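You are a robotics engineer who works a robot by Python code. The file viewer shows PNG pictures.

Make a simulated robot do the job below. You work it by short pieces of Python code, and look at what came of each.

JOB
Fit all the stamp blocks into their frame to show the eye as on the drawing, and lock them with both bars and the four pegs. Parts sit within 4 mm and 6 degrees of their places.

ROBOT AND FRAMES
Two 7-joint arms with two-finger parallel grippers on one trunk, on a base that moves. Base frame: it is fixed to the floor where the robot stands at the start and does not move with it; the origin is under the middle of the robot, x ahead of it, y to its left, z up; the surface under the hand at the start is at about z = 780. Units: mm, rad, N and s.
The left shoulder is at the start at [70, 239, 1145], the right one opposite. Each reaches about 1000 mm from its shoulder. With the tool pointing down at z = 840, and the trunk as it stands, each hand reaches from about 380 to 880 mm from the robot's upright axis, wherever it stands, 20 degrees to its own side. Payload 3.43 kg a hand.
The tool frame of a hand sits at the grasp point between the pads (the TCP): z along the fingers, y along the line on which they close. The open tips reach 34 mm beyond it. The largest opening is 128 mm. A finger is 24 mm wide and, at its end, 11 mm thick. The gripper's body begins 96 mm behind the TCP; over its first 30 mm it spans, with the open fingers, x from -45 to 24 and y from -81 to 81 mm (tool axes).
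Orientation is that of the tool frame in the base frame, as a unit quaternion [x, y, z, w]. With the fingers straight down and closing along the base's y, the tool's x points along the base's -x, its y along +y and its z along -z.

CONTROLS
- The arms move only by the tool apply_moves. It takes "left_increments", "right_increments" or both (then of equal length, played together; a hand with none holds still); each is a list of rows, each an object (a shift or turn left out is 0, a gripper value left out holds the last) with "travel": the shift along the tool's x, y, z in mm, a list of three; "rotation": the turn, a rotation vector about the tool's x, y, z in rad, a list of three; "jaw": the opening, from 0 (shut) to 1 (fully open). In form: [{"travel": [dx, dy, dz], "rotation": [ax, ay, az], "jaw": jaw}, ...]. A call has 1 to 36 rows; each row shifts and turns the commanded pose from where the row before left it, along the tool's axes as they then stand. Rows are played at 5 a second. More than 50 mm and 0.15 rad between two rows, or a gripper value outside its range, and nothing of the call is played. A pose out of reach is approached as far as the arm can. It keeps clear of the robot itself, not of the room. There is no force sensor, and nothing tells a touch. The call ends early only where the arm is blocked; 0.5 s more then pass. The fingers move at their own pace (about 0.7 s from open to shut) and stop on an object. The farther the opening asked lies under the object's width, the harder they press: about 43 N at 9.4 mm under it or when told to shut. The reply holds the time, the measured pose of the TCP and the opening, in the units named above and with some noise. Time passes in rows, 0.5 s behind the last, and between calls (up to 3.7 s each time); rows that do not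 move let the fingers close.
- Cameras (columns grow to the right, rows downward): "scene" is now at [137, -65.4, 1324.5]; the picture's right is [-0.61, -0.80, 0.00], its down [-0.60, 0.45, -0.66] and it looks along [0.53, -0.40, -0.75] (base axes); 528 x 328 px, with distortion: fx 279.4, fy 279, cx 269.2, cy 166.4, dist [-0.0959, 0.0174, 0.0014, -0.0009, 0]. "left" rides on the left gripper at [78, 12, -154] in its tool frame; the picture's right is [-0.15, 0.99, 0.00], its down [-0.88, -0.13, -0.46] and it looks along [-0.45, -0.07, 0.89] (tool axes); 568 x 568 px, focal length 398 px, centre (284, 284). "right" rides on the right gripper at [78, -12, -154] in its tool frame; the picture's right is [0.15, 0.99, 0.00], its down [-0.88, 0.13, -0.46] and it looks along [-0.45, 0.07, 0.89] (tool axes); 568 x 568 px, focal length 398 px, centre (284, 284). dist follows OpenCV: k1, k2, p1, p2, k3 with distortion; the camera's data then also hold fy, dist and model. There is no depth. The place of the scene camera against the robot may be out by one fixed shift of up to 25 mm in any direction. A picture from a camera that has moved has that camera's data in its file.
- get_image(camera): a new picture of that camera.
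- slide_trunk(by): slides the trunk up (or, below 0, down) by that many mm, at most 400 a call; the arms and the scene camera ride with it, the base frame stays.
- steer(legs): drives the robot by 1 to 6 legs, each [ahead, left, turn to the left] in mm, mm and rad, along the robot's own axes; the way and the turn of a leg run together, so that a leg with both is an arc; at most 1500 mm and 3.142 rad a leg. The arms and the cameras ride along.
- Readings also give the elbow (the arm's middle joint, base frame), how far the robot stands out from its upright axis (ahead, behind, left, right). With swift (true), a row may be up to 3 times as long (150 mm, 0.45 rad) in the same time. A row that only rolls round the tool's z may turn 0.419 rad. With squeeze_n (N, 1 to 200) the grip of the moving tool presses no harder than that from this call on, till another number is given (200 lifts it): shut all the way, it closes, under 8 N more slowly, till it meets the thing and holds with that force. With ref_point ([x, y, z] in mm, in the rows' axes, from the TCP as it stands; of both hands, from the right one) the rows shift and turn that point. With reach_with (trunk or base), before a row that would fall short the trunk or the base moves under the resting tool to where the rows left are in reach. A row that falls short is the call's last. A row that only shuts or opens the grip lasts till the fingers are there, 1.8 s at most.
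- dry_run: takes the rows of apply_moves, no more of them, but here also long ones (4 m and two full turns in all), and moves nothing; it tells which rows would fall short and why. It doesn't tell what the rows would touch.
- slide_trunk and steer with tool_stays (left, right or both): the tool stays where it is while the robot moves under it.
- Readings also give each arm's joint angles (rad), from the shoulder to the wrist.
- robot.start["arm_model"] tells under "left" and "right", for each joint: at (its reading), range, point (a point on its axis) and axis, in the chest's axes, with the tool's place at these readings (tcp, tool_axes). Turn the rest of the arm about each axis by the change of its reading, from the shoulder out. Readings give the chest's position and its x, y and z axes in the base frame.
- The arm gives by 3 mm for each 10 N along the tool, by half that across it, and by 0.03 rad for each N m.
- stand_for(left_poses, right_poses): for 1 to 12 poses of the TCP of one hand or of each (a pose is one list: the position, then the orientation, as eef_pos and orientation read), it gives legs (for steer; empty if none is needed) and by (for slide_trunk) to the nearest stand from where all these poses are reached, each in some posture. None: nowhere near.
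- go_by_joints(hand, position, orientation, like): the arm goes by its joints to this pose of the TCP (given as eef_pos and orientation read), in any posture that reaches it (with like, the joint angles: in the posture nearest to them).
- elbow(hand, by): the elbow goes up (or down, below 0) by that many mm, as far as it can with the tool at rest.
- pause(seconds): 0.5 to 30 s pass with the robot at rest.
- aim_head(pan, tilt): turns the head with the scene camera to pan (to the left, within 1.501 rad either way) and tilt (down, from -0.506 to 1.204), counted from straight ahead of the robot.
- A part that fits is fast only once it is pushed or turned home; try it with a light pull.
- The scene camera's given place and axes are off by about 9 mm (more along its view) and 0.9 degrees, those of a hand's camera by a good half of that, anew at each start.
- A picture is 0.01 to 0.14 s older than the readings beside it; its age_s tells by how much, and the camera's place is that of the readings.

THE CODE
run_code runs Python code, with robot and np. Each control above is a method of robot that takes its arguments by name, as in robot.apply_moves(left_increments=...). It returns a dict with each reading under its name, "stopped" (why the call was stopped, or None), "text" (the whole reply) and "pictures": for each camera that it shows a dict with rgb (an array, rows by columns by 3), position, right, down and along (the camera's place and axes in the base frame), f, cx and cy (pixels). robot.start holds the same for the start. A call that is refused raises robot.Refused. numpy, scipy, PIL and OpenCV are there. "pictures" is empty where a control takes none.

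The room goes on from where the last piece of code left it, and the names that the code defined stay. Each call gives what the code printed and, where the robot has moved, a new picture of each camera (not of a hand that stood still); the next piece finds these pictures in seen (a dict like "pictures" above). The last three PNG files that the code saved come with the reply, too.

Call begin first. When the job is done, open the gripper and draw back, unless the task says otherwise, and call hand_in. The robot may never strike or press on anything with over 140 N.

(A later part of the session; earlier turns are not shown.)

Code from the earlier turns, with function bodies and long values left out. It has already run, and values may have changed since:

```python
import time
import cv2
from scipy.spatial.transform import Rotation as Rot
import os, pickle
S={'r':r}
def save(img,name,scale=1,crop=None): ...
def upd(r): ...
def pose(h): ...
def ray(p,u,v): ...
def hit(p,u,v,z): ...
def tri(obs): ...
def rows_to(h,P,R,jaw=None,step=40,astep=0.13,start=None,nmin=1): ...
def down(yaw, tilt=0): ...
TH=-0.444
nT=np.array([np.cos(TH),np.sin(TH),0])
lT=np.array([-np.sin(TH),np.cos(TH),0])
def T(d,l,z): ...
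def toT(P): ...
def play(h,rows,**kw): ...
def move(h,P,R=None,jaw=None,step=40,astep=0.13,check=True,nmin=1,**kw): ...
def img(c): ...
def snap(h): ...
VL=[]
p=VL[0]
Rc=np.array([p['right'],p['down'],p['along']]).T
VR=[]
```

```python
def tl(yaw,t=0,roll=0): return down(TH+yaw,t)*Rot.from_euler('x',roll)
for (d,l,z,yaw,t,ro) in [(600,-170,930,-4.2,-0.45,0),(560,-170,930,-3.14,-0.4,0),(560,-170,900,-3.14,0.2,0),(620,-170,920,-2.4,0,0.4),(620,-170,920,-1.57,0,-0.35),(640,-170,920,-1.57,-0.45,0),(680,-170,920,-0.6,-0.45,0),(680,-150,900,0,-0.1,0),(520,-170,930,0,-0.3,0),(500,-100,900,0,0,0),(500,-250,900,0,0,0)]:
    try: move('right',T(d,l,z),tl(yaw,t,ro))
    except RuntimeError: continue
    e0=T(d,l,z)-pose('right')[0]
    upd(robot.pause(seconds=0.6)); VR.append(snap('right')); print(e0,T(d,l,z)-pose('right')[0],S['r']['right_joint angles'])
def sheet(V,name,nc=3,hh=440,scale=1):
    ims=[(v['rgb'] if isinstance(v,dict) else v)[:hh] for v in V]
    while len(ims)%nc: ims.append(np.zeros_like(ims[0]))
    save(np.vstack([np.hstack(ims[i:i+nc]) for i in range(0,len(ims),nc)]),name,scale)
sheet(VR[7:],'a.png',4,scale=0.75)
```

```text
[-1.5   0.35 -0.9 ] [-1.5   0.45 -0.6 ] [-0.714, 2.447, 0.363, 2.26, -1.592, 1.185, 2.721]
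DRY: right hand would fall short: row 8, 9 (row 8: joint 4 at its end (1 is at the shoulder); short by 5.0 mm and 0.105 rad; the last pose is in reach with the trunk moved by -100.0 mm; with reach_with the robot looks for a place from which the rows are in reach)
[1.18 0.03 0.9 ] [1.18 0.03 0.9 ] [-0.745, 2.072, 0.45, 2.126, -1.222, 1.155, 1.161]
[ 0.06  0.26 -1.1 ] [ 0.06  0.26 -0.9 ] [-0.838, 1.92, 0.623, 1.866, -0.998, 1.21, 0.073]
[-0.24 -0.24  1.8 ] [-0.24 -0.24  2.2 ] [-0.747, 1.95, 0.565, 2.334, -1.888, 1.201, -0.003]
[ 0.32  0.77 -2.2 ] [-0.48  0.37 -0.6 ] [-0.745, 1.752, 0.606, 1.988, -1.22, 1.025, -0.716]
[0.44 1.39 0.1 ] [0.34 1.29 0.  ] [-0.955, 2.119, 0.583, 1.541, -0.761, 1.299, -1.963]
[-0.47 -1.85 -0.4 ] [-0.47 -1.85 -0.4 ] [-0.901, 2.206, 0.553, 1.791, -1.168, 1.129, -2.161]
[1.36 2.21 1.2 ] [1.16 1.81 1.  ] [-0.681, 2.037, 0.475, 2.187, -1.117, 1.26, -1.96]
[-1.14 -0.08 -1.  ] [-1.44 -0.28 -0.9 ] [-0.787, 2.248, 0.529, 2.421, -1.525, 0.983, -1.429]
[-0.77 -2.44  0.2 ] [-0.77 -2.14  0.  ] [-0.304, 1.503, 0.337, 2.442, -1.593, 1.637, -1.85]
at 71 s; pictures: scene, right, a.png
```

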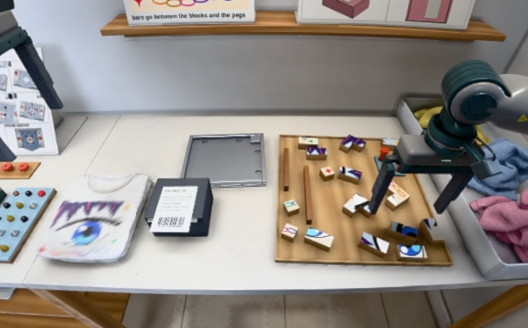

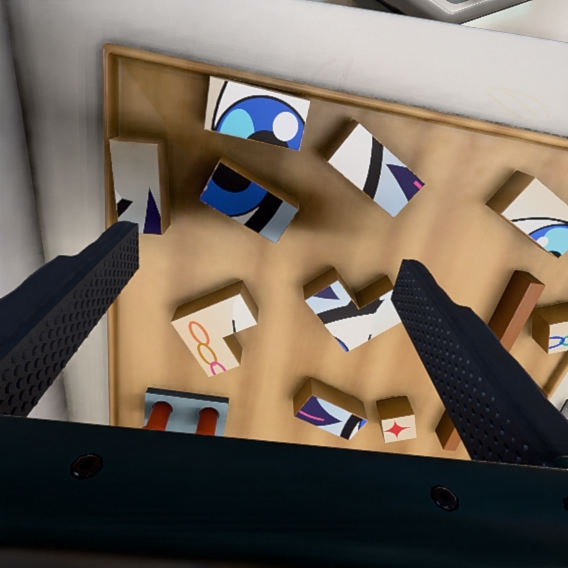

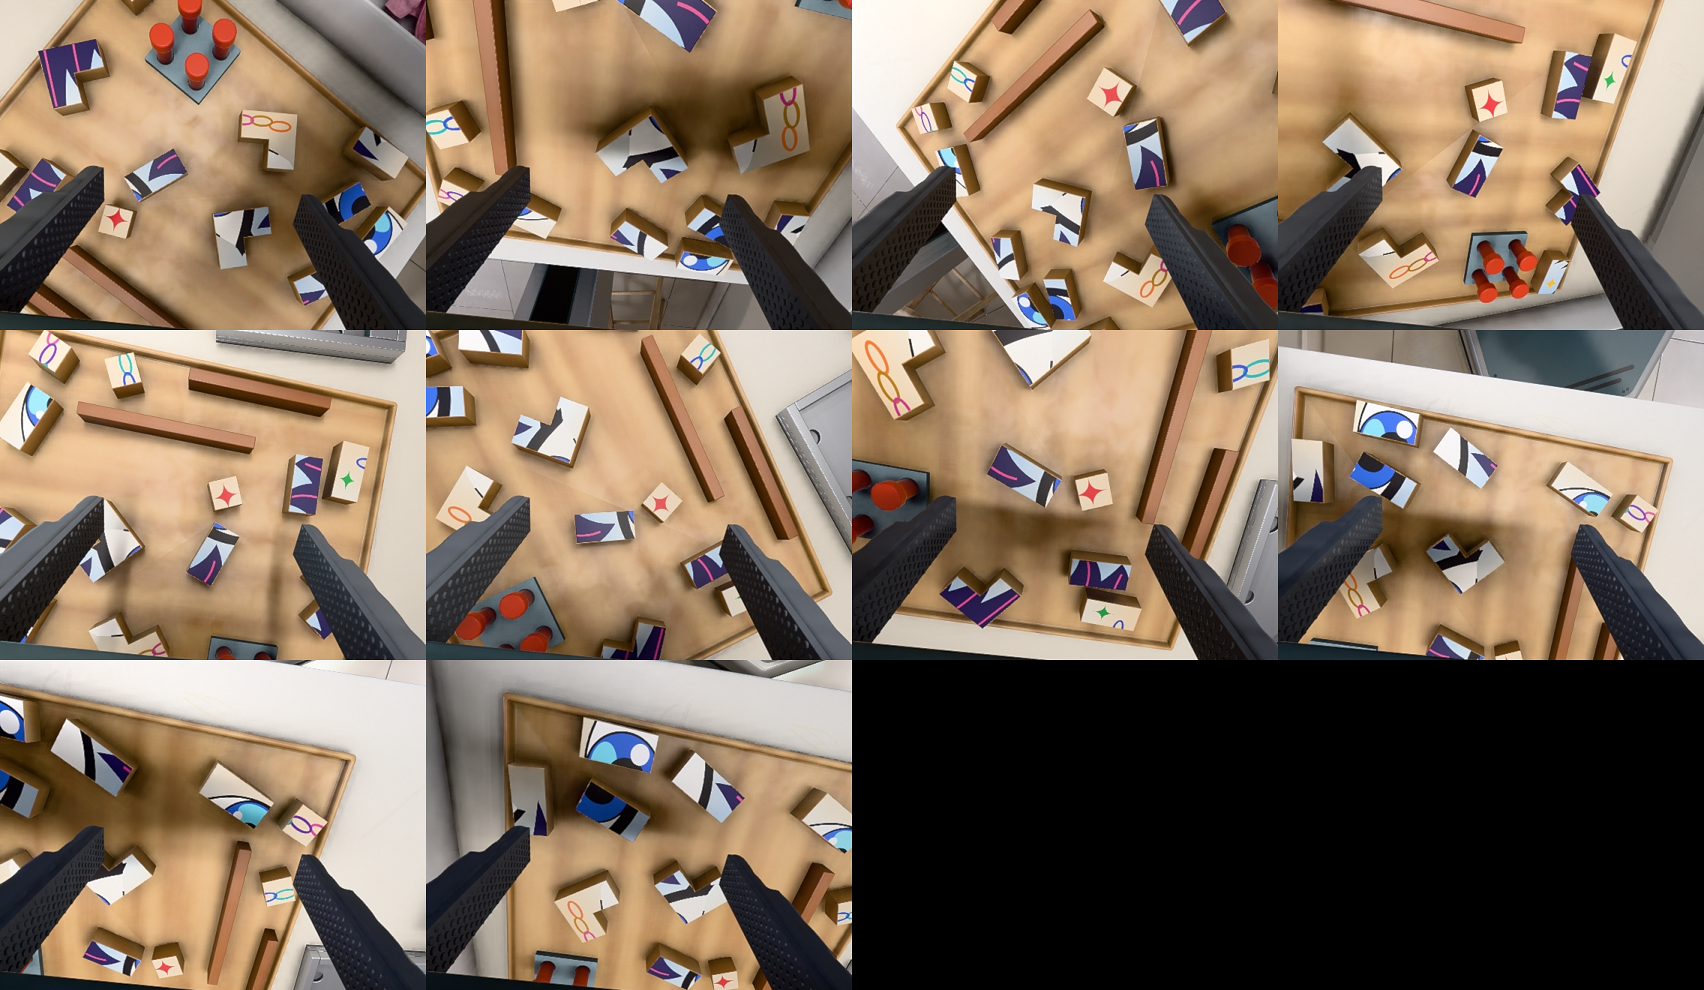

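```python
pickle.dump((VL,VR),open('views.pkl','wb'))
CAL={'left':np.zeros(7),'right':np.zeros(7)}
def cam(p,c=None):
    if c is None: c=CAL.get(p.get('hand'),np.zeros(7))
    Rc=np.array([p['right'],p['down'],p['along']]).T
    U,_,Vt=np.linalg.svd(Rc); Rc=U@Vt
    o=np.array(p['position'])+Rc@c[:3]
    return o,Rc@Rot.from_rotvec(c[3:6]).as_matrix(),p['f']*(1+c[6])
def proj(p,X,c=None):
    o,Rc,f=cam(p,c); Y=(np.asarray(X)-o)@Rc
    return np.stack([p['cx']-0.5+f*Y[...,0]/Y[...,2],p['cy']-0.5+f*Y[...,1]/Y[...,2]],-1)
def back(p,uv,z,c=None):
    o,Rc,f=cam(p,c); uv=np.asarray(uv,float)
    d=np.stack([(uv[...,0]-p['cx']+0.5)/f,(uv[...,1]-p['cy']+0.5)/f,np.ones(uv.shape[:-1])],-1)@Rc.T
    return o+d*((z-o[2])/d[...,2])[...,None]
MASK={}
m=np.full((568,568),255,np.uint8)
cv2.fillPoly(m,[np.array([(0,288),(55,250),(80,245),(112,217),(143,218),(143,275),(35,412),(470,452),(387,302),(398,255),(424,256),(460,300),(484,312),(568,410),(568,568),(0,568)])],0); MASK['right']=m
m=np.full((568,568),255,np.uint8)
cv2.fillPoly(m,[np.array([(0,370),(85,280),(105,274),(136,237),(162,237),(174,283),(105,405),(505,362),(416,252),(416,200),(444,198),(482,228),(505,230),(568,268),(568,568),(0,568)])],0); MASK['left']=m
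def grid(box,z,s):
    d0,d1,l0,l1=box
    L,D=np.meshgrid(l1-(np.arange(int((l1-l0)*s)))/s,d1-(np.arange(int((d1-d0)*s)))/s)
    return D[...,None]*nT+L[...,None]*lT+np.array([0,0,z])
def ortho(p,box,z,s=2,c=None):
    uv=proj(p,grid(box,z,s),c).astype(np.float32)
    im=cv2.remap(p['rgb'],uv[...,0],uv[...,1],cv2.INTER_CUBIC)
    m=cv2.remap(MASK[p['hand']],uv[...,0],uv[...,1],cv2.INTER_NEAREST)
    return im,m
BOX=(420,860,-360,30)
sift=cv2.SIFT_create(contrastThreshold=0.03)
def feats(p,box,z,s=2):
    im,m=ortho(p,box,z,s); m=cv2.erode(m,np.ones((13,13),np.uint8))
    k,d=sift.detectAndCompute(cv2.cvtColor(im,cv2.COLOR_RGB2GRAY),m)
    xy=np.array([q.pt for q in k]); 
    X=(box[1]-xy[:,1]/s)[:,None]*nT+(box[3]-xy[:,0]/s)[:,None]*lT+np.array([0,0,z])
    return X,proj(p,X),d,np.array([q.angle for q in k])
F=[feats(p,BOX,806) for p in VR]
print([len(f[0]) for f in F])
def pairs(F,rad=14):
    M=[]
    for i in range(len(F)):
        for j in range(i+1,len(F)):
            Xi,ui,di,ai=F[i];Xj,uj,dj,aj=F[j]
            D=np.linalg.norm(Xi[:,None]-Xj[None],axis=2); A=np.abs((ai[:,None]-aj[None]+180)%360-180)
            E=np.sqrt(np.maximum((di**2).sum(1)[:,None]+(dj**2).sum(1)[None]-2*di@dj.T,0)); E[(D>rad)|(A>15)]=1e4
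            for a in range(len(Xi)):
                b=E[a].argmin()
                if E[a,b]<170 and E[:,b].argmin()==a: M.append((i,j,*ui[a],*uj[b]))
    return np.array(M)
M=pairs(F); print(M.shape)
from scipy.optimize import least_squares
def rays(V,idx,uv,c):
    C=[cam(p,c) for p in V]; O=np.array([q[0] for q in C])[idx]; RR=np.array([q[1] for q in C])[idx]; f=C[0][2]
    d=np.stack([(uv[:,0]-283.5)/f,(uv[:,1]-283.5)/f,np.ones(len(uv))],-1)
    return O,np.einsum('nij,nj->ni',RR,d)
def res(x,V=VR,M=M):
    c=np.r_[x[:3],x[3:6]/100,x[7]/100 if len(x)>7 else 0]; z=x[6]
    o1,d1=rays(V,M[:,0].astype(int),M[:,2:4],c);o2,d2=rays(V,M[:,1].astype(int),M[:,4:6],c)
    return ((o1+d1*((z-o1[:,2])/d1[:,2])[:,None])-(o2+d2*((z-o2[:,2])/d2[:,2])[:,None]))[:,:2].ravel()
x0=np.r_[np.zeros(6),806]
for fs in (3,1,0.5):
    sol=least_squares(res,x0,loss='cauchy',f_scale=fs); x0=sol.x; print(sol.x,np.median(np.abs(sol.fun)),np.mean(np.abs(sol.fun)<1))
sol2=least_squares(res,np.r_[x0,0],loss='cauchy',f_scale=.5);print(sol2.x,np.median(np.abs(sol2.fun)))
```

```text
[1260, 972, 937, 886, 893, 890, 1008, 978, 552, 784, 850, 988, 944, 958, 839, 698, 715]
(5964, 6)
[  3.48  -6.01   4.38  -0.27   0.99   0.65 806.99] 1.3649888085016642 0.3789403085177733
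[  3.86  -5.64   4.11  -0.07   1.03   0.64 807.62] 1.217100742488924 0.4322602280348759
[  3.94  -5.46   3.97   0.     1.05   0.63 807.82] 1.2243517574708562 0.4350268276324614
[  3.9   -5.91   1.96  -0.15   1.06   0.62 807.69   0.79] 1.21793045717817
at 71 s; pictures: none, as the robot has not moved
```

```python
def trip(V,M,c):
    o1,d1=rays(V,M[:,0].astype(int),M[:,2:4],c);o2,d2=rays(V,M[:,1].astype(int),M[:,4:6],c)
    n=np.cross(d1,d2); nn=np.linalg.norm(n,axis=1); e=((o2-o1)*n).sum(1)/nn
    t1=(np.cross(o2-o1,d2)*n).sum(1)/nn**2; X=o1+d1*t1[:,None]
    return e,X,nn/np.linalg.norm(d1,axis=1)/np.linalg.norm(d2,axis=1)
c=np.r_[x0[:3],x0[3:6]/100,0]
e,X,sn=trip(VR,M,c)
print(np.median(np.abs(e))); print(np.histogram(X[sn>0.25,2],np.arange(770,840,2)))
ims=[ortho(p,BOX,807.8,2,c) for p in VR]
acc=sum(i.astype(float)*(m[...,None]>0) for i,m in ims)/np.maximum(1,sum((m[...,None]>0)*1 for i,m in ims))
save(acc,'a.png',1.3)
```

```text
0.9364939500688818
(array([  6,  14,  25,  18,  33,  38,  53,  77,  72,  76,  76,  71,  68,  68,  62, 117, 160, 356, 692, 644, 418, 158,  56,  29,  22,  21,  21,   9,  15,   3,
         5,   4,   3,   2]), array([770, 772, 774, 776, 778, 780, 782, 784, 786, 788, 790, 792, 794, 796, 798, 800, 802, 804, 806, 808, 810, 812, 814, 816, 818, 820, 822, 824, 826, 828,
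       830, 832, 834, 836, 838]))
at 71 s; pictures: a.png
```

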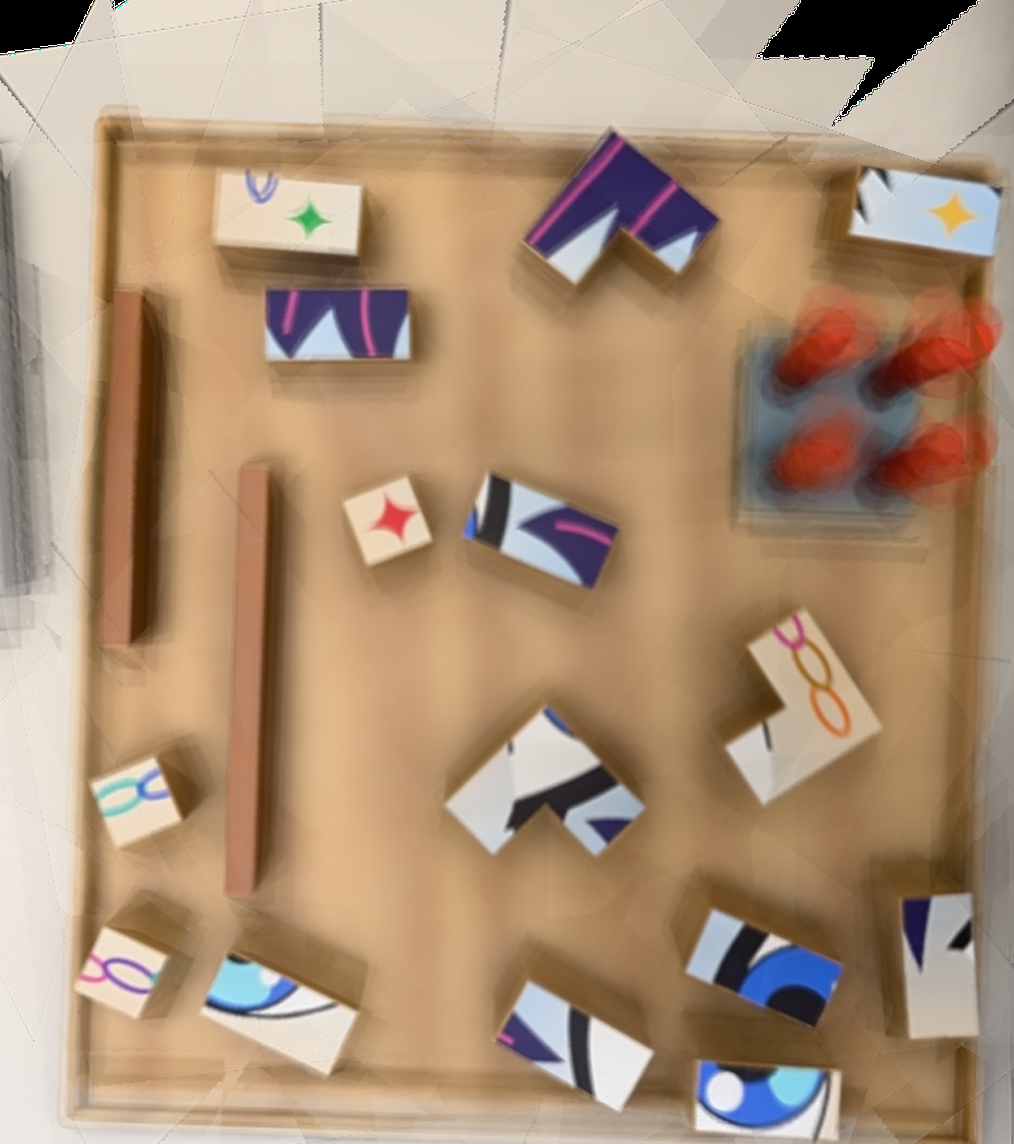

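```python
polys={'D9':[(218,168),(364,184),(357,256),(213,243)],'D2':[(266,289),(409,288),(411,358),(266,360)],'L1':[(612,129),(718,217),(678,272),(623,228),(576,286),(523,241)],
'D3':[(862,166),(1003,188),(993,256),(849,233)],'S1':[(343,500),(409,475),(433,541),(368,567)],'D1':[(490,472),(619,526),(593,589),(462,536)],
'L3':[(803,608),(882,727),(765,805),(725,745),(785,705),(748,647)],'L2':[(547,706),(644,808),(598,856),(547,802),(493,855),(444,804)],'S3':[(91,780),(156,756),(183,821),(118,848)],
'S2':[(107,925),(170,952),(139,1019),(76,989)],'D8':[(232,952),(359,1010),(330,1074),(200,1013)],'D4':[(530,980),(654,1051),(621,1110),(495,1039)],'D5':[(713,908),(844,963),(816,1026),(685,970)],
'D7':[(696,1060),(841,1069),(838,1139),(694,1131)],'D6':[(901,897),(971,893),(978,1035),(908,1039)]}
pm=np.zeros((880,780),np.uint8)
for k,v in polys.items(): cv2.fillPoly(pm,[(np.array(v)/1.3).round().astype(np.int32)],255)
pm=cv2.erode(pm,np.ones((3,3),np.uint8))
CAL['right']=c
def feats2(p,box,z,s=2):
    im,m=ortho(p,box,z,s); m=cv2.erode(m,np.ones((13,13),np.uint8))&pm
    k,d=sift.detectAndCompute(cv2.cvtColor(im,cv2.COLOR_RGB2GRAY),m)
    kk=[i for i,q in enumerate(k) if q.size<14]; k=[k[i] for i in kk]; d=d[kk]
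    xy=np.array([q.pt for q in k]); 
    X=(box[1]-xy[:,1]/s)[:,None]*nT+(box[3]-xy[:,0]/s)[:,None]*lT+np.array([0,0,z])
    return X,proj(p,X),d,np.array([q.angle for q in k])
F=[feats2(p,BOX,807.8) for p in VR]; M=pairs(F,4); print(M.shape)
for fs in (1,0.5):
    sol=least_squares(res,x0,loss='cauchy',f_scale=fs,args=(VR,M)); x0=sol.x; print(sol.x,np.median(np.abs(sol.fun)),np.mean(np.abs(sol.fun)<1))
sol2=least_squares(res,np.r_[x0,0],loss='cauchy',f_scale=.5,args=(VR,M));print(sol2.x,np.median(np.abs(sol2.fun)))
E=sol.fun.reshape(-1,2)
for i in range(len(VR)):
    e=np.vstack([E[M[:,0]==i],-E[M[:,1]==i]]); print(i,len(e),np.median(e,0),np.median(np.abs(e-np.median(e,0)),0))
```

```text
(6326, 6)
[  4.57  -5.69   3.86   0.05   0.93   0.59 808.  ] 0.7989339927639207 0.5961112867530826
[  4.49  -5.56   3.81   0.08   0.96   0.61 808.09] 0.7979761709548256 0.5970597533986721
[  4.46  -6.12   0.5   -0.1    0.96   0.62 807.9    1.27] 0.7898216712320334
0 846 [-1.04 -0.48] [0.66 0.68]
1 796 [1.26 1.05] [0.65 0.52]
2 904 [-0.48  1.25] [0.69 0.41]
3 766 [-0.09 -0.23] [0.58 0.47]
4 583 [0.54 0.03] [0.56 0.51]
5 884 [-0.97  0.09] [0.52 0.55]
6 845 [-0.22 -0.07] [0.63 0.52]
7 788 [ 0.3 -0.5] [0.6  0.49]
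8 578 [0.07 0.24] [0.58 0.54]
9 851 [-0.1  -0.18] [0.58 0.48]
10 712 [-1.26 -0.53] [0.62 0.63]
11 779 [0.04 1.4 ] [0.68 0.5 ]
12 735 [ 0.86 -0.77] [0.56 0.46]
13 733 [1.57 0.24] [0.52 0.55]
14 638 [-0.77 -0.39] [0.62 0.62]
15 530 [ 0.58 -0.49] [0.64 0.74]
16 684 [0.32 0.3 ] [0.63 0.58]
at 71 s; pictures: none, as the robot has not moved
```

```python
CAL['right']=np.r_[x0[:3],x0[3:6]/100,0]
def snap(h):
    p=dict(img(h)); P,R=pose(h); p['tcp']=P; p['Rt']=R; p['hand']=h; p['q']=np.array(S['r'][h+'_joint angles']); p['chest']=np.array(S['r']['chest position']); p['cax']=np.array(S['r']['chest axes']); return p
np.set_printoptions(precision=4)
for i in range(6):
    p=snap('right'); Rc=np.array([p['right'],p['down'],p['along']]).T
    print(S['r']['time'],p['position'],p['along'],p['tcp'],p['Rt'].as_quat(),p['Rt'].inv().apply(p['position']-p['tcp']),S['r']['robot x, y, heading'])
print(S['r']['text'])
np.set_printoptions(precision=2)
for p in VR: print(p['Rt'].inv().apply(p['position']-p['tcp']), (p['Rt'].inv()*Rot.from_matrix(np.array([p['right'],p['down'],p['along']]).T)).as_rotvec()*1000)
```

```text
70.8 [ 269.1 -415.4 1053.3] [ 0.4388 -0.131  -0.8889] [ 344.9 -438.4  900. ] [0.2189 0.9757 0.001  0.002 ] [  77.8284  -11.1575 -153.6027] [0.7, -1.2, -0.002]
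70.8 [ 269.1 -415.4 1053.3] [ 0.4388 -0.131  -0.8889] [ 344.9 -438.4  900. ] [0.2189 0.9757 0.001  0.002 ] [  77.8284  -11.1575 -153.6027] [0.7, -1.2, -0.002]
70.8 [ 269.1 -415.4 1053.3] [ 0.4388 -0.131  -0.8889] [ 344.9 -438.4  900. ] [0.2189 0.9757 0.001  0.002 ] [  77.8284  -11.1575 -153.6027] [0.7, -1.2, -0.002]
70.8 [ 269.1 -415.4 1053.3] [ 0.4388 -0.131  -0.8889] [ 344.9 -438.4  900. ] [0.2189 0.9757 0.001  0.002 ] [  77.8284  -11.1575 -153.6027] [0.7, -1.2, -0.002]
70.8 [ 269.1 -415.4 1053.3] [ 0.4388 -0.131  -0.8889] [ 344.9 -438.4  900. ] [0.2189 0.9757 0.001  0.002 ] [  77.8284  -11.1575 -153.6027] [0.7, -1.2, -0.002]
70.8 [ 269.1 -415.4 1053.3] [ 0.4388 -0.131  -0.8889] [ 344.9 -438.4  900. ] [0.2189 0.9757 0.001  0.002 ] [  77.8284  -11.1575 -153.6027] [0.7, -1.2, -0.002]
time: 70.8
left_eef_pos: [651.4, 159.3, 1079.5]
left_orientation: [-0.534, 0.846, 0.0, -0.003]
left_gripper_width: 128.0
left_joint angles: [1.841, 0.515, -1.527, 1.492, -1.342, 1.759, -1.011]
left_elbow: [445.4, 422.7, 1246.6]
right_eef_pos: [344.9, -438.4, 900.0]
right_orientation: [0.219, 0.976, 0.001, 0.002]
right_gripper_width: 127.8
right_joint angles: [-0.304, 1.503, 0.337, 2.442, -1.593, 1.637, -1.85]
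right_elbow: [94.5, -668.6, 1112.5]
trunk travel left (down, up): [-625.0, 315.0]
robot x, y, heading: [0.7, -1.2, -0.002]
stands out: [730.0, 299.0, 495.0, 746.0]
chest position: [4.1, -1.4, 1141.3]
chest axes: [[1.0, -0.0001, -0.0033], [0.0001, 1.0, 0.0012], [0.0033, -0.0012, 1.0]]
head pan, tilt: [-0.449, 0.798]
[  77.91  -12.69 -152.92] [-389.15 -337.45 1396.19]
[  79.02  -10.75 -154.08] [-391.23 -335.96 1392.45]
[  77.04  -13.06 -153.87] [-391.12 -335.47 1394.99]
[  76.73  -12.07 -153.45] [-387.98 -334.33 1396.59]
[  78.06  -11.45 -154.01] [-389.31 -335.36 1395.89]
[  76.22   -8.85 -154.21] [-389.76 -336.68 1396.12]
[  78.38  -12.36 -153.8 ] [-389.77 -335.76 1394.57]
[  77.25  -10.51 -154.03] [-388.32 -337.08 1394.33]
[  78.01  -11.27 -152.66] [-391.25 -339.76 1396.18]
[  76.79  -11.02 -153.7 ] [-389.74 -336.17 1395.05]
[  76.74  -11.79 -155.97] [-389.45 -336.82 1395.32]
[  78.68  -12.45 -154.2 ] [-389.8  -338.9  1393.76]
[  76.38  -11.2  -154.87] [-390.29 -333.24 1397.93]
[  77.01  -11.56 -154.13] [-391.62 -338.92 1395.4 ]
[  79.78  -10.71 -153.21] [-390.48 -339.16 1397.21]
[  78.57  -11.81 -155.03] [-389.61 -337.43 1394.72]
[  77.83  -11.16 -153.6 ] [-388.51 -335.69 1394.08]
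at 71 s; pictures: none, as the robot has not moved
```

```python
def rel(V):
    t=np.mean([p['Rt'].inv().apply(p['position']-p['tcp']) for p in V],0)
    R=Rot.concatenate([p['Rt'].inv()*Rot.from_matrix(np.array([p['right'],p['down'],p['along']]).T) for p in V]).mean()
    return t,R
REL={'right':rel(VR),'left':rel(VL)}
def blend(p,wp,wr):
    t,R=REL[p['hand']]; q=dict(p)
    Ra=Rot.from_matrix(np.array([p['right'],p['down'],p['along']]).T); Rb=p['Rt']*R
    Rc=(Ra*Rot.from_rotvec(wr*(Ra.inv()*Rb).as_rotvec())).as_matrix()
    q['position']=(1-wp)*p['position']+wp*(p['tcp']+p['Rt'].apply(t)); q['right'],q['down'],q['along']=Rc.T
    return q
for wp,wr in [(0,0),(.5,.5),(1,1),(1,0),(0,1)]:
    V=[blend(p,wp,wr) for p in VR]
    s_=least_squares(res,x0,loss='cauchy',f_scale=.5,args=(V,M)); print(wp,wr,s_.x,np.median(np.abs(s_.fun)))
```

```text
0 0 [  4.49  -5.56   3.81   0.08   0.96   0.61 808.09] 0.7979741444154911
0.5 0.5 [  4.46  -5.2    3.9    0.2    1.     0.41 808.35] 0.6224408696826345
1 1 [  4.31  -5.25   4.78   0.19   1.03   0.32 808.51] 0.7982567041887307
1 0 [  4.49  -5.65   4.09   0.02   0.99   0.31 808.37] 0.8437074044065866
0 1 [  4.36  -4.56   3.61   0.39   0.96   0.59 808.64] 0.8786899344896995
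at 71 s; pictures: none, as the robot has not moved
```

```python
np.set_printoptions(precision=4)
t0=time.time();QQ=[]
for i in range(14):
    upd(robot.pause(seconds=2 if i<10 else 10)); p=snap('right'); QQ.append(p)
    print(S['r']['time'],p['position'],p['along'],p['tcp'],p['Rt'].as_quat(),p['q'],p['chest'])
print(time.time()-t0)
np.set_printoptions(precision=2)
g0=cv2.cvtColor(QQ[0]['rgb'],cv2.COLOR_RGB2GRAY)[20:220,150:450].astype(np.float32)
print([np.round(cv2.phaseCorrelate(g0,cv2.cvtColor(p['rgb'],cv2.COLOR_RGB2GRAY)[20:220,150:450].astype(np.float32))[0],2) for p in QQ])
```

```text
72.8 [ 269.1 -415.4 1053.3] [ 0.4389 -0.1309 -0.8889] [ 344.9 -438.3  900. ] [0.2189 0.9757 0.001  0.002 ] [-0.304  1.503  0.337  2.442 -1.593  1.637 -1.85 ] [   4.1   -1.4 1141.3]
74.8 [ 269.1 -415.4 1053.3] [ 0.4389 -0.1309 -0.8889] [ 344.9 -438.3  900. ] [0.2189 0.9757 0.001  0.002 ] [-0.304  1.503  0.337  2.442 -1.593  1.637 -1.85 ] [   4.    -1.4 1141.3]
76.8 [ 269.1 -415.4 1053.3] [ 0.4389 -0.1309 -0.8889] [ 344.9 -438.3  900. ] [0.2189 0.9757 0.001  0.002 ] [-0.304  1.503  0.337  2.442 -1.593  1.637 -1.85 ] [   4.    -1.4 1141.3]
78.8 [ 269.1 -415.4 1053.3] [ 0.4389 -0.1309 -0.8889] [ 344.9 -438.3  900. ] [0.2189 0.9757 0.001  0.002 ] [-0.304  1.503  0.337  2.442 -1.593  1.637 -1.85 ] [   4.    -1.4 1141.3]
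80.8 [ 269.1 -415.4 1053.3] [ 0.4389 -0.1309 -0.8889] [ 344.9 -438.3  900. ] [0.2189 0.9757 0.001  0.002 ] [-0.304  1.503  0.337  2.442 -1.593  1.637 -1.85 ] [   4.    -1.4 1141.3]
82.8 [ 269.1 -415.4 1053.3] [ 0.4389 -0.1309 -0.8889] [ 344.9 -438.3  900. ] [0.2189 0.9757 0.001  0.002 ] [-0.304  1.503  0.337  2.442 -1.593  1.637 -1.85 ] [   4.    -1.4 1141.3]
84.8 [ 269.1 -415.4 1053.3] [ 0.4389 -0.1309 -0.8889] [ 344.9 -438.3  900. ] [0.2189 0.9757 0.001  0.002 ] [-0.304  1.503  0.337  2.442 -1.593  1.637 -1.85 ] [   4.    -1.4 1141.3]
86.8 [ 269.1 -415.4 1053.3] [ 0.4389 -0.1309 -0.8889] [ 344.9 -438.3  900. ] [0.2189 0.9757 0.001  0.002 ] [-0.304  1.503  0.337  2.442 -1.593  1.637 -1.85 ] [   4.    -1.4 1141.3]
88.8 [ 269.1 -415.4 1053.3] [ 0.4389 -0.1309 -0.8889] [ 344.9 -438.3  900. ] [0.2189 0.9757 0.001  0.002 ] [-0.304  1.503  0.337  2.442 -1.593  1.637 -1.85 ] [   4.    -1.4 1141.3]
90.8 [ 269.1 -415.4 1053.3] [ 0.4389 -0.1309 -0.8889] [ 344.9 -438.3  900. ] [0.2189 0.9757 0.001  0.002 ] [-0.304  1.503  0.337  2.442 -1.593  1.637 -1.85 ] [   4.    -1.4 1141.3]
100.8 [ 269.1 -415.4 1053.3] [ 0.4389 -0.1309 -0.8889] [ 344.9 -438.3  900. ] [0.2189 0.9757 0.001  0.002 ] [-0.304  1.503  0.337  2.442 -1.593  1.637 -1.85 ] [   4.    -1.4 1141.3]
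110.8 [ 269.1 -415.4 1053.3] [ 0.4389 -0.1309 -0.8889] [ 344.9 -438.3  900. ] [0.2189 0.9757 0.001  0.002 ] [-0.304  1.503  0.337  2.442 -1.593  1.637 -1.85 ] [   4.    -1.4 1141.3]
120.8 [ 269.1 -415.4 1053.3] [ 0.4389 -0.1309 -0.8889] [ 344.9 -438.3  900. ] [0.2189 0.9757 0.001  0.002 ] [-0.304  1.503  0.337  2.442 -1.593  1.637 -1.85 ] [   4.    -1.4 1141.3]
130.8 [ 269.1 -415.4 1053.3] [ 0.4389 -0.1309 -0.8889] [ 344.9 -438.3  900. ] [0.2189 0.9757 0.001  0.002 ] [-0.304  1.503  0.337  2.442 -1.593  1.637 -1.85 ] [   4.1   -1.4 1141.3]
41.80882525444031
[array([0., 0.]), array([ 0.01, -0.  ]), array([-0.  ,  0.01]), array([0.  , 0.01]), array([ 0.  , -0.02]), array([0.  , 0.02]), array([-0.01,  0.01]), array([0.01, 0.02]), array([-0.  , -0.01]), array([0.02, 0.02]), array([0.  , 0.02]), array([ 0.03, -0.  ]), array([0.  , 0.01]), array([-0.  , -0.01])]
at 131 s; pictures: scene
```

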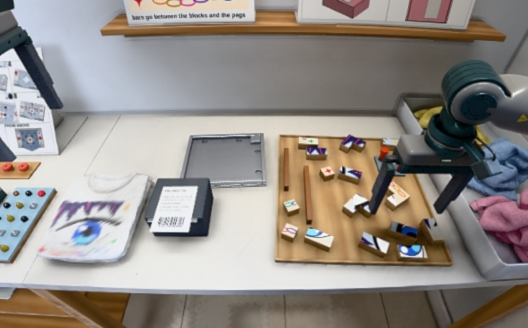

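```python
move('right',T(540,-250,960),tl(0))
r=upd(robot.steer(legs=[[float(lT[0]*150),float(lT[1]*150),0]]))
print(r['text'])
```

```text
time: 133.8
left_eef_pos: [716.8, 291.9, 1079.9]
left_orientation: [-0.532, 0.847, 0.001, -0.002]
left_gripper_width: 128.0
left_joint angles: [1.829, 0.52, -1.532, 1.506, -1.353, 1.749, -1.005]
left_elbow: [510.1, 557.1, 1252.2]
right_eef_pos: [444.4, -325.2, 960.3]
right_orientation: [0.219, 0.976, -0.001, 0.0]
right_gripper_width: 127.8
right_joint angles: [-0.258, 1.641, 0.37, 2.309, -1.452, 1.606, -1.939]
right_elbow: [174.9, -531.1, 1183.5]
trunk travel left (down, up): [-631.0, 309.0]
robot x, y, heading: [68.0, 130.8, -0.004]
stands out: [730.0, 299.0, 496.0, 745.0]
chest position: [68.3, 133.0, 1150.4]
chest axes: [[1.0, -0.0028, -0.0032], [0.0028, 1.0, 0.0016], [0.0032, -0.0016, 1.0]]
head pan, tilt: [-0.45, 0.798]
at 134 s; pictures: scene, right, left
```

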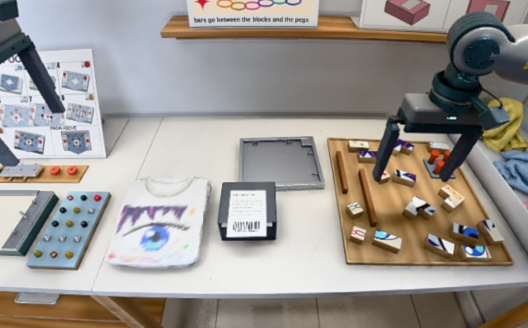

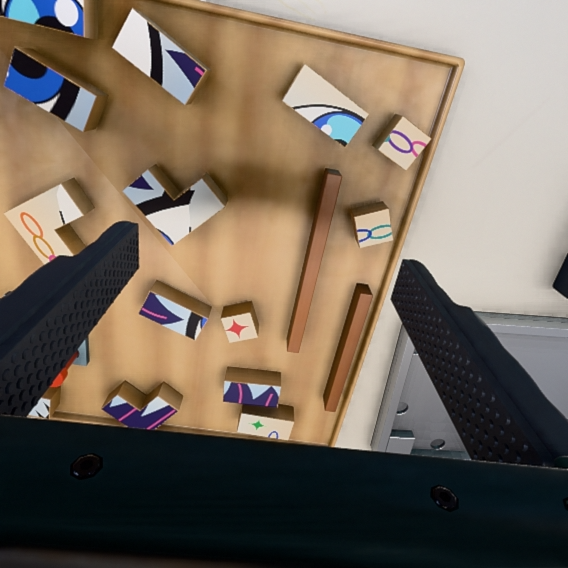

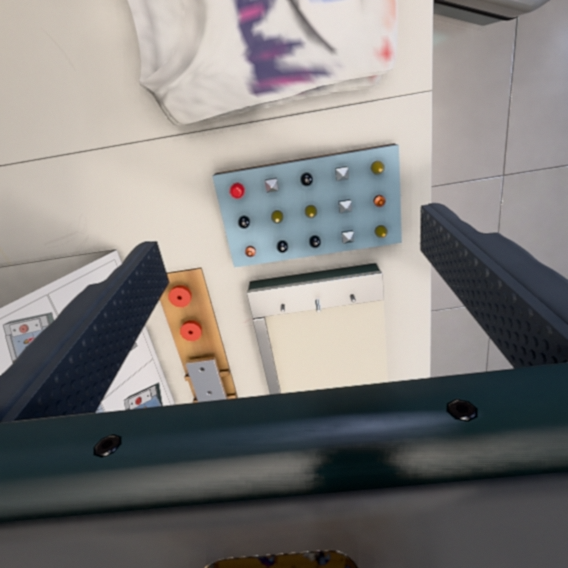

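```python
Rw=np.array([-lT,nT,[0,0,1]]).T; RW=Rot.from_matrix(Rw)
def wpose(h):
    P,R=pose(h); return Rw.T@P, RW.inv()*R
def ori(yaw,t=0,roll=0): return RW.inv()*tl(yaw,t,roll)
def yawof(R):
    x=R.apply([1,0,0]); return np.arctan2(x[0],-x[1])
CMD={h:wpose(h) for h in ('left','right')}
YAW={'right':0.0,'left':1.57}
def seg(start,P,R,jaw=None,step=40,astep=0.13,nmin=1,rv=None):
    p,Rc=start; P=np.array(P,float)
    if rv is None: rv=(Rc.inv()*R).as_rotvec()
    roll=np.linalg.norm(rv[:2])<1e-6 and np.linalg.norm(P-p)<1e-6
    n=max(nmin,int(np.ceil(max(np.linalg.norm(P-p)/step,np.linalg.norm(rv)/astep)-1e-9)))
    rows=[];d=(P-p)/n
    for i in range(n):
        row={'travel':[float(x) for x in Rc.inv().apply(d)],'rotation':[float(x) for x in rv/n]}
        if jaw is not None: row['jaw']=float(jaw)
        rows.append(row); Rc=Rc*Rot.from_rotvec(rv/n)
    return rows
def go(P=None,yaw=None,t=0,roll=0,h='right',w=None,step=40,astep=0.13,check=True,hold=0,R=None,**kw):
    p0_,R0=CMD[h]
    P=p0_.copy() if P is None else np.array(P,float)
    jaw=None if w is None else w/128.
    if yaw is None and R is None: R=R0; rows=seg(CMD[h],P,R,jaw,step,astep); yaw=YAW[h]
    else:
        if R is None: R=ori(yaw,t,roll)
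        if yaw is None: yaw=YAW[h]
        if abs(yaw-YAW[h])>2.5:
            k=int(np.ceil(abs(yaw-YAW[h])/2.5)); rows=[]; st=CMD[h]
            for i in range(1,k+1):
                nx=(p0_+(P-p0_)*i/k, R if i==k else ori(YAW[h]+(yaw-YAW[h])*i/k)); rows+=seg(st,*nx,jaw,step,astep); st=nx
        else: rows=seg(CMD[h],P,R,jaw,step,astep)
    rows+=[{'travel':[0,0,0]}]*hold
    for i in range(0,len(rows),36):
        rr=rows[i:i+36]
        if check:
            tx=robot.dry_run(**{h+'_increments':rr})['text']
            if not tx.startswith('every row is in reach'):
                print('DRY:',tx); raise RuntimeError('unreachable')
        r=upd(robot.apply_moves(**{h+'_increments':rr},**kw))
        if r.get('stopped'):
            CMD[h]=wpose(h); print(r['text']); raise RuntimeError('stopped')
        p,Rc=CMD[h]
        for row in rr:
            p=p+Rc.apply(row['travel']); Rc=Rc*Rot.from_rotvec(row.get('rotation',[0,0,0]))
        CMD[h]=(p,Rc); y=yawof(Rc); 
        tot=sum(row.get('rotation',[0,0,0])[2] for row in rr); yg=YAW[h]-tot
        YAW[h]=y+2*np.pi*np.round((yg-y)/(2*np.pi))
    return r
def err(h='right'):
    P,R=wpose(h); return P-CMD[h][0],(R*CMD[h][1].inv()).as_rotvec()*1000
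def wsnap(h='right'):
    p=snap(h); q=blend(p,.5,.5); q['raw']=p if False else {k:v for k,v in p.items() if k!='rgb'}
    for k in ('position','right','down','along','tcp'): q[k]=Rw.T@q[k]
    q['Rt']=RW.inv()*p['Rt']; q['cmd']=CMD[h]; q['w']=S['r'][h+'_gripper_width']
    return q
CAL['right']=np.r_[4.46,-5.2,3.9,0.002,0.01,0.0041,0]
VF=[]
for (a,b,z,yaw,t) in [(-140,700,940,0,0),(-140,690,900,0,-0.1),(-120,690,900,-0.8,0),(-120,700,910,-1.57,0),(-130,720,910,-2.36,0),(-140,720,920,-3.14,0),(-150,710,920,-3.93,-0.1),(-160,700,920,-4.6,-0.2)]:
    go([a,b,z],yaw,t,hold=2); VF.append(wsnap()); print(err(),YAW['right'],S['r']['right_joint angles'])
sheet(VF,'a.png',4,scale=0.75)
```

```text
(array([ 1.88, -0.84,  2.  ]), array([ 0.88, -3.9 ,  2.54])) 4.440892098500625e-16 [-0.974, 2.484, 0.691, 1.705, -1.126, 1.077, -1.976]
(array([ 1.02, -0.66, -0.8 ]), array([ 6.3 , -2.59,  2.23])) 4.358583452492602e-19 [-1.063, 2.485, 0.7, 1.663, -1.072, 1.073, -2.03]
(array([0.17, 0.03, 1.2 ]), array([ 3.94, -0.71, -5.8 ])) -0.7999999999999994 [-0.976, 2.48, 0.583, 1.77, -1.159, 0.949, -1.154]
(array([1.27, 0.08, 1.4 ]), array([ 3.38, -2.13, -5.94])) -1.5700000000000003 [-0.958, 2.496, 0.569, 1.731, -1.11, 0.962, -0.433]
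(array([ 1.63, -0.59,  2.3 ]), array([-2.12, -3.94, -4.01])) -2.36 [-0.995, 2.522, 0.59, 1.644, -1.068, 0.986, 0.302]
(array([ 0.27, -0.23,  1.1 ]), array([ 6.73, -2.57,  0.95])) -3.14 [-0.986, 2.541, 0.6, 1.635, -1.058, 0.997, 1.084]
(array([0.05, 1.92, 1.7 ]), array([ 1.91, -4.34, -7.01])) -3.9299999999999997 [-1.004, 2.559, 0.661, 1.695, -1.211, 1.047, 2.047]
(array([ 1.89, -0.72,  1.8 ]), array([ 2.73, -0.44, -6.6 ])) -4.6 [-1.138, 2.555, 0.88, 1.634, -1.293, 1.318, 2.775]
at 149 s; pictures: scene, right, a.png
```

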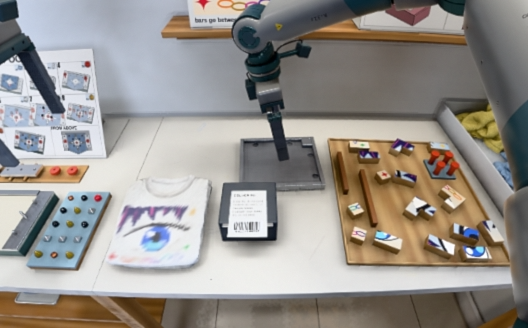

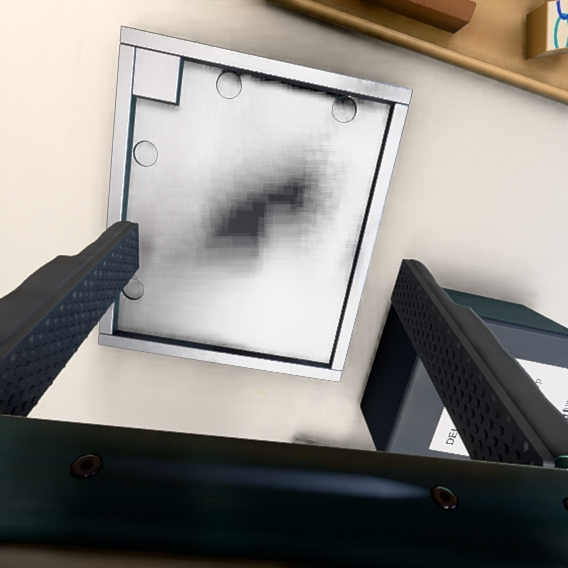

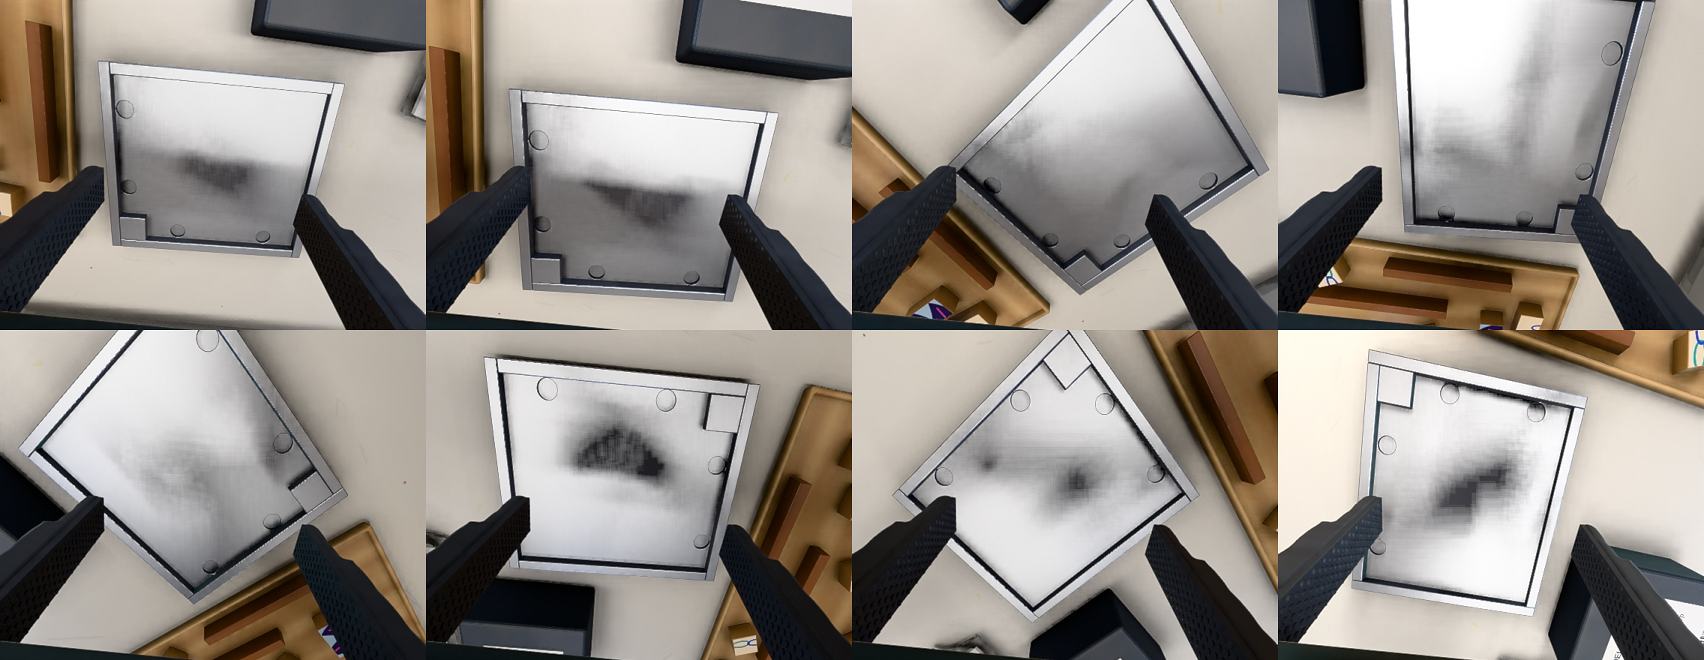

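```python
def wgrid(box,z,s,phi=0,org=(0,0)):
    a0,a1,b0,b1=box
    A,B=np.meshgrid(a0+np.arange(int(round((a1-a0)*s)))/s,b1-np.arange(int(round((b1-b0)*s)))/s)
    c_,s_=np.cos(phi),np.sin(phi)
    return np.stack([org[0]+c_*A-s_*B,org[1]+s_*A+c_*B,np.full(A.shape,float(z))],-1)
def wortho(p,box,z,s=3,phi=0,org=(0,0)):
    uv=proj(p,wgrid(box,z,s,phi,org)).astype(np.float32)
    return cv2.remap(p['rgb'],uv[...,0],uv[...,1],cv2.INTER_CUBIC),cv2.remap(p.get('mask',MASK[p['hand']]),uv[...,0],uv[...,1],cv2.INTER_NEAREST)
def ticks(im,box,s,st=10):
    im=im.copy();a0,a1,b0,b1=box
    for a in np.arange(np.ceil(a0/st)*st,a1,st):
        x=int(round((a-a0)*s)); cv2.line(im,(x,0),(x,6),(255,0,0),1)
        if a%(2*st)==0: cv2.putText(im,str(int(a)),(x-12,18),0,0.38,(255,0,0),1)
    for b in np.arange(np.ceil(b0/st)*st,b1,st):
        y=int(round((b1-b)*s)); cv2.line(im,(0,y),(6,y),(255,0,0),1)
        if b%(2*st)==0: cv2.putText(im,str(int(b)),(8,y+4),0,0.38,(255,0,0),1)
    return im
FB=(-265,-15,595,820)
ims=[ticks(wortho(VF[i],FB,794,3)[0],FB,3) for i in (1,3,5,7)]
sheet(ims,'a.png',2,hh=2000)
```

```text
at 149 s; pictures: a.png
```

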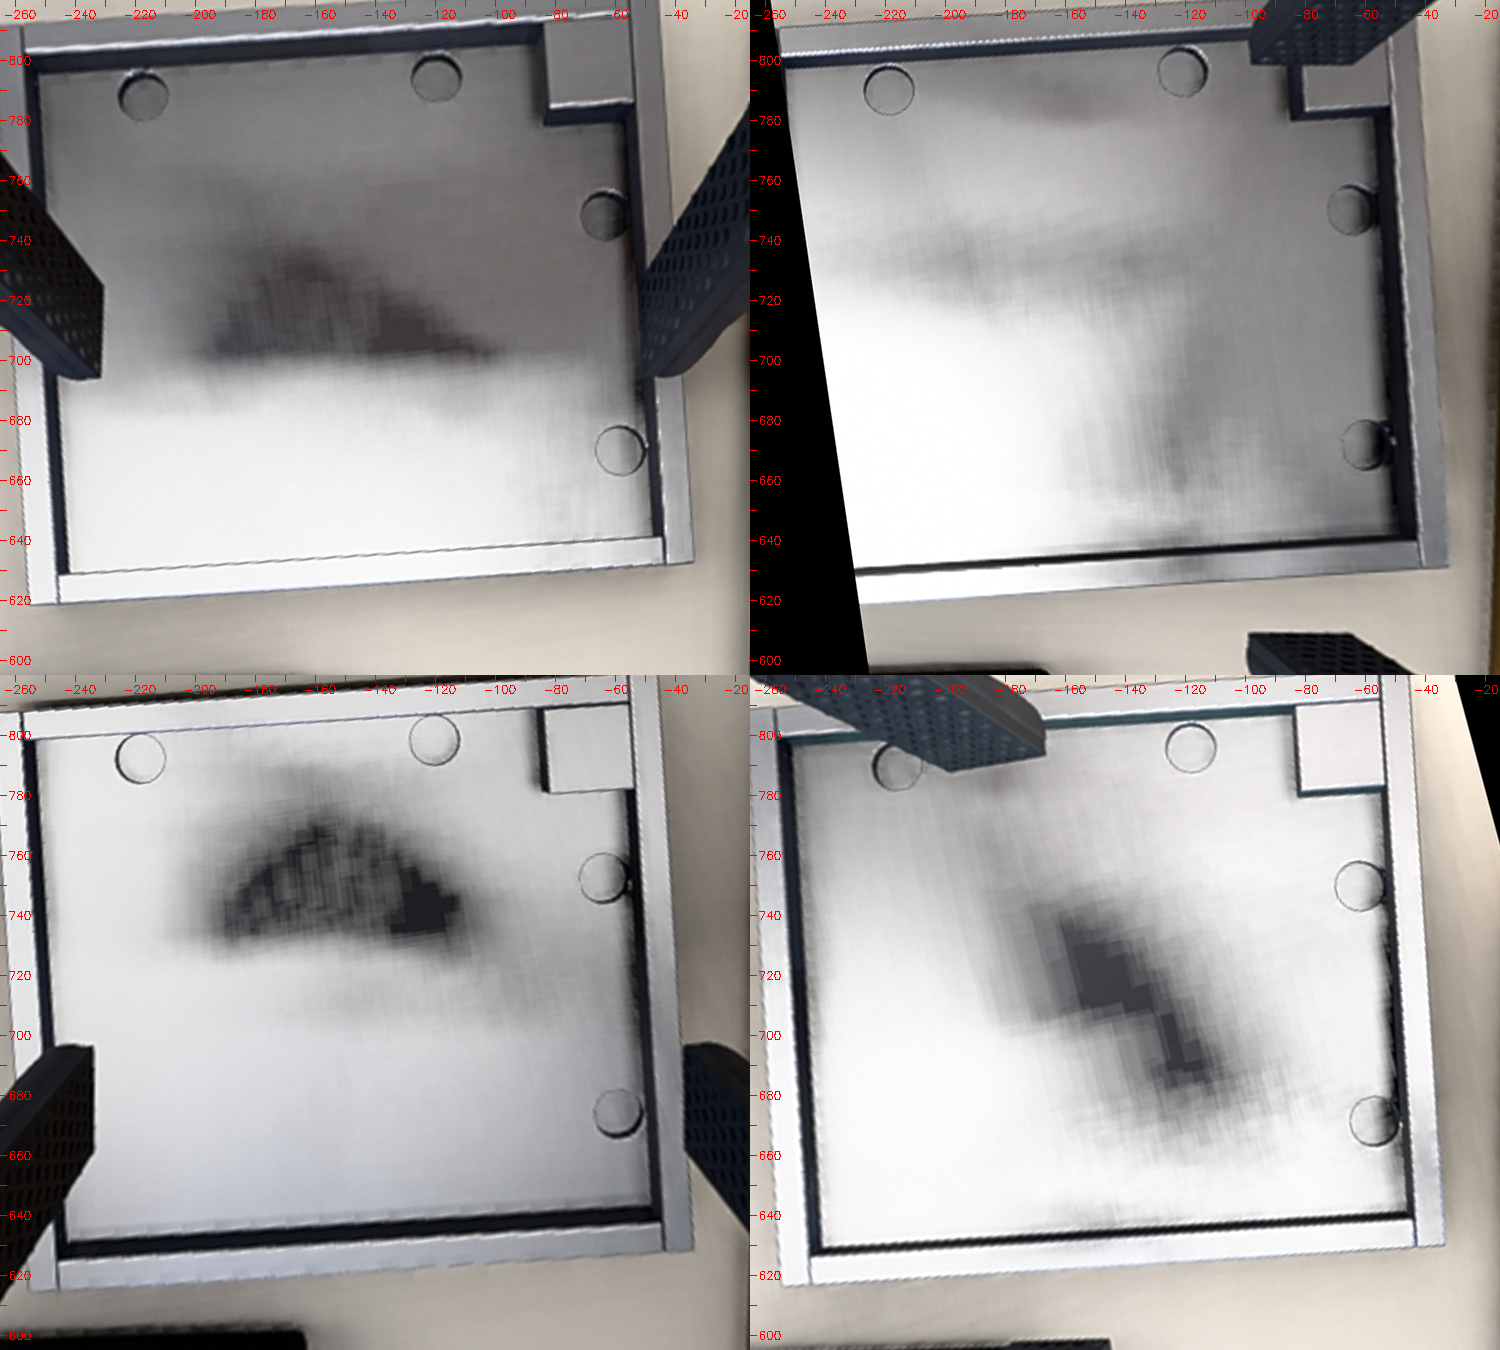

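```python
def wray(p,uv):
    o,Rc,f=cam(p); d=Rc@np.array([(uv[0]-283.5)/f,(uv[1]-283.5)/f,1]); return o,d/np.linalg.norm(d)
def wtri(rs):
    A=np.zeros((3,3));b=np.zeros(3)
    for o,d in rs: Mx=np.eye(3)-np.outer(d,d);A+=Mx;b+=Mx@o
    X=np.linalg.solve(A,b); return X,np.array([np.linalg.norm(np.cross(X-o,d)) for o,d in rs])
def oray(p,xy,box,z,s):
    X=np.array([box[0]+xy[0]/s,box[3]-xy[1]/s,z]); o=cam(p)[0]; return o,(X-o)/np.linalg.norm(X-o)
ob={'onl':{1:(30,605),5:(27,615),7:(32,610)},'onr':{1:(694,562),5:(694,576),7:(696,570),3:(700,567)},'inl':{1:(58,575),5:(57,584),7:(60,579)},'inr':{1:(662,537),5:(662,546),7:(664,540),3:(667,540)},
'ifl':{1:(24,54),5:(21,65),7:(26,62),3:(32,57)},'stop':{1:(549,108),5:(548,118),7:(551,113)},'sfl':{1:(543,24),5:(542,34),7:(545,30)},
'H1':{1:(143,95),5:(141,83),3:(139,89)},'H2':{1:(436,77),5:(434,65),7:(441,72),3:(432,71)},'H3':{1:(604,215),5:(603,203),7:(609,211),3:(603,210)},'H4':{1:(620,450),5:(618,438),7:(624,446),3:(616,444)}}
PT={}
for k,v in ob.items():
    PT[k],e=wtri([oray(VF[i],xy,FB,794,3) for i,xy in v.items()]); print(k,PT[k],e)
d=PT['inr']-PT['inl']; phi=np.arctan2(d[1],d[0]); d=PT['ifl']-PT['inl']; phi2=np.arctan2(d[1],d[0])-np.pi/2; print(phi,phi2)
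def R2(a): return np.array([[np.cos(a),-np.sin(a)],[np.sin(a),np.cos(a)]])
for k in PT: print(k,R2(-(phi+phi2)/2)@(PT[k]-PT['inl'])[:2])
save(VF[5],'a.png',5,(420,20,568,200)); save(VF[3],'b.png',5,(200,180,440,330)); save(seen['scene'],'c.png',8,(230,125,340,200))
```

```text
onl [-253.22  618.13  798.18] [0.32 1.06 0.9 ]
onr [-35.78 632.23 800.61] [0.39 0.61 1.03 0.3 ]
inl [-243.88  628.12  798.  ] [0.12 0.66 0.68]
inr [-45.41 640.79 798.34] [0.37 0.59 0.8  0.16]
ifl [-254.    798.09  800.1 ] [0.27 1.47 0.84 1.  ]
stop [-82.64 781.16 798.33] [0.23 0.72 0.88]
sfl [-84.59 808.64 798.22] [0.31 0.7  0.88]
H1 [-219.24  792.21  788.31] [0.21 0.2  0.29]
H2 [-119.1   798.37  787.62] [0.31 0.61 1.03 0.43]
H3 [-61.66 751.01 788.29] [0.52 0.66 0.84 0.56]
H4 [-56.44 671.06 787.75] [0.16 0.53 0.8  0.47]
0.06378202022374135 0.05948289703094445
onl [-9.94 -9.39]
onr [207.96  -8.72]
inl [0. 0.]
inr [198.87   0.43]
ifl [  0.37 170.27]
stop [170.36 142.82]
sfl [170.1  170.37]
H1 [ 34.7  162.26]
H2 [135.03 162.25]
H3 [189.45 111.44]
H4 [189.73  31.32]
at 149 s; pictures: a.png, b.png, c.png
```

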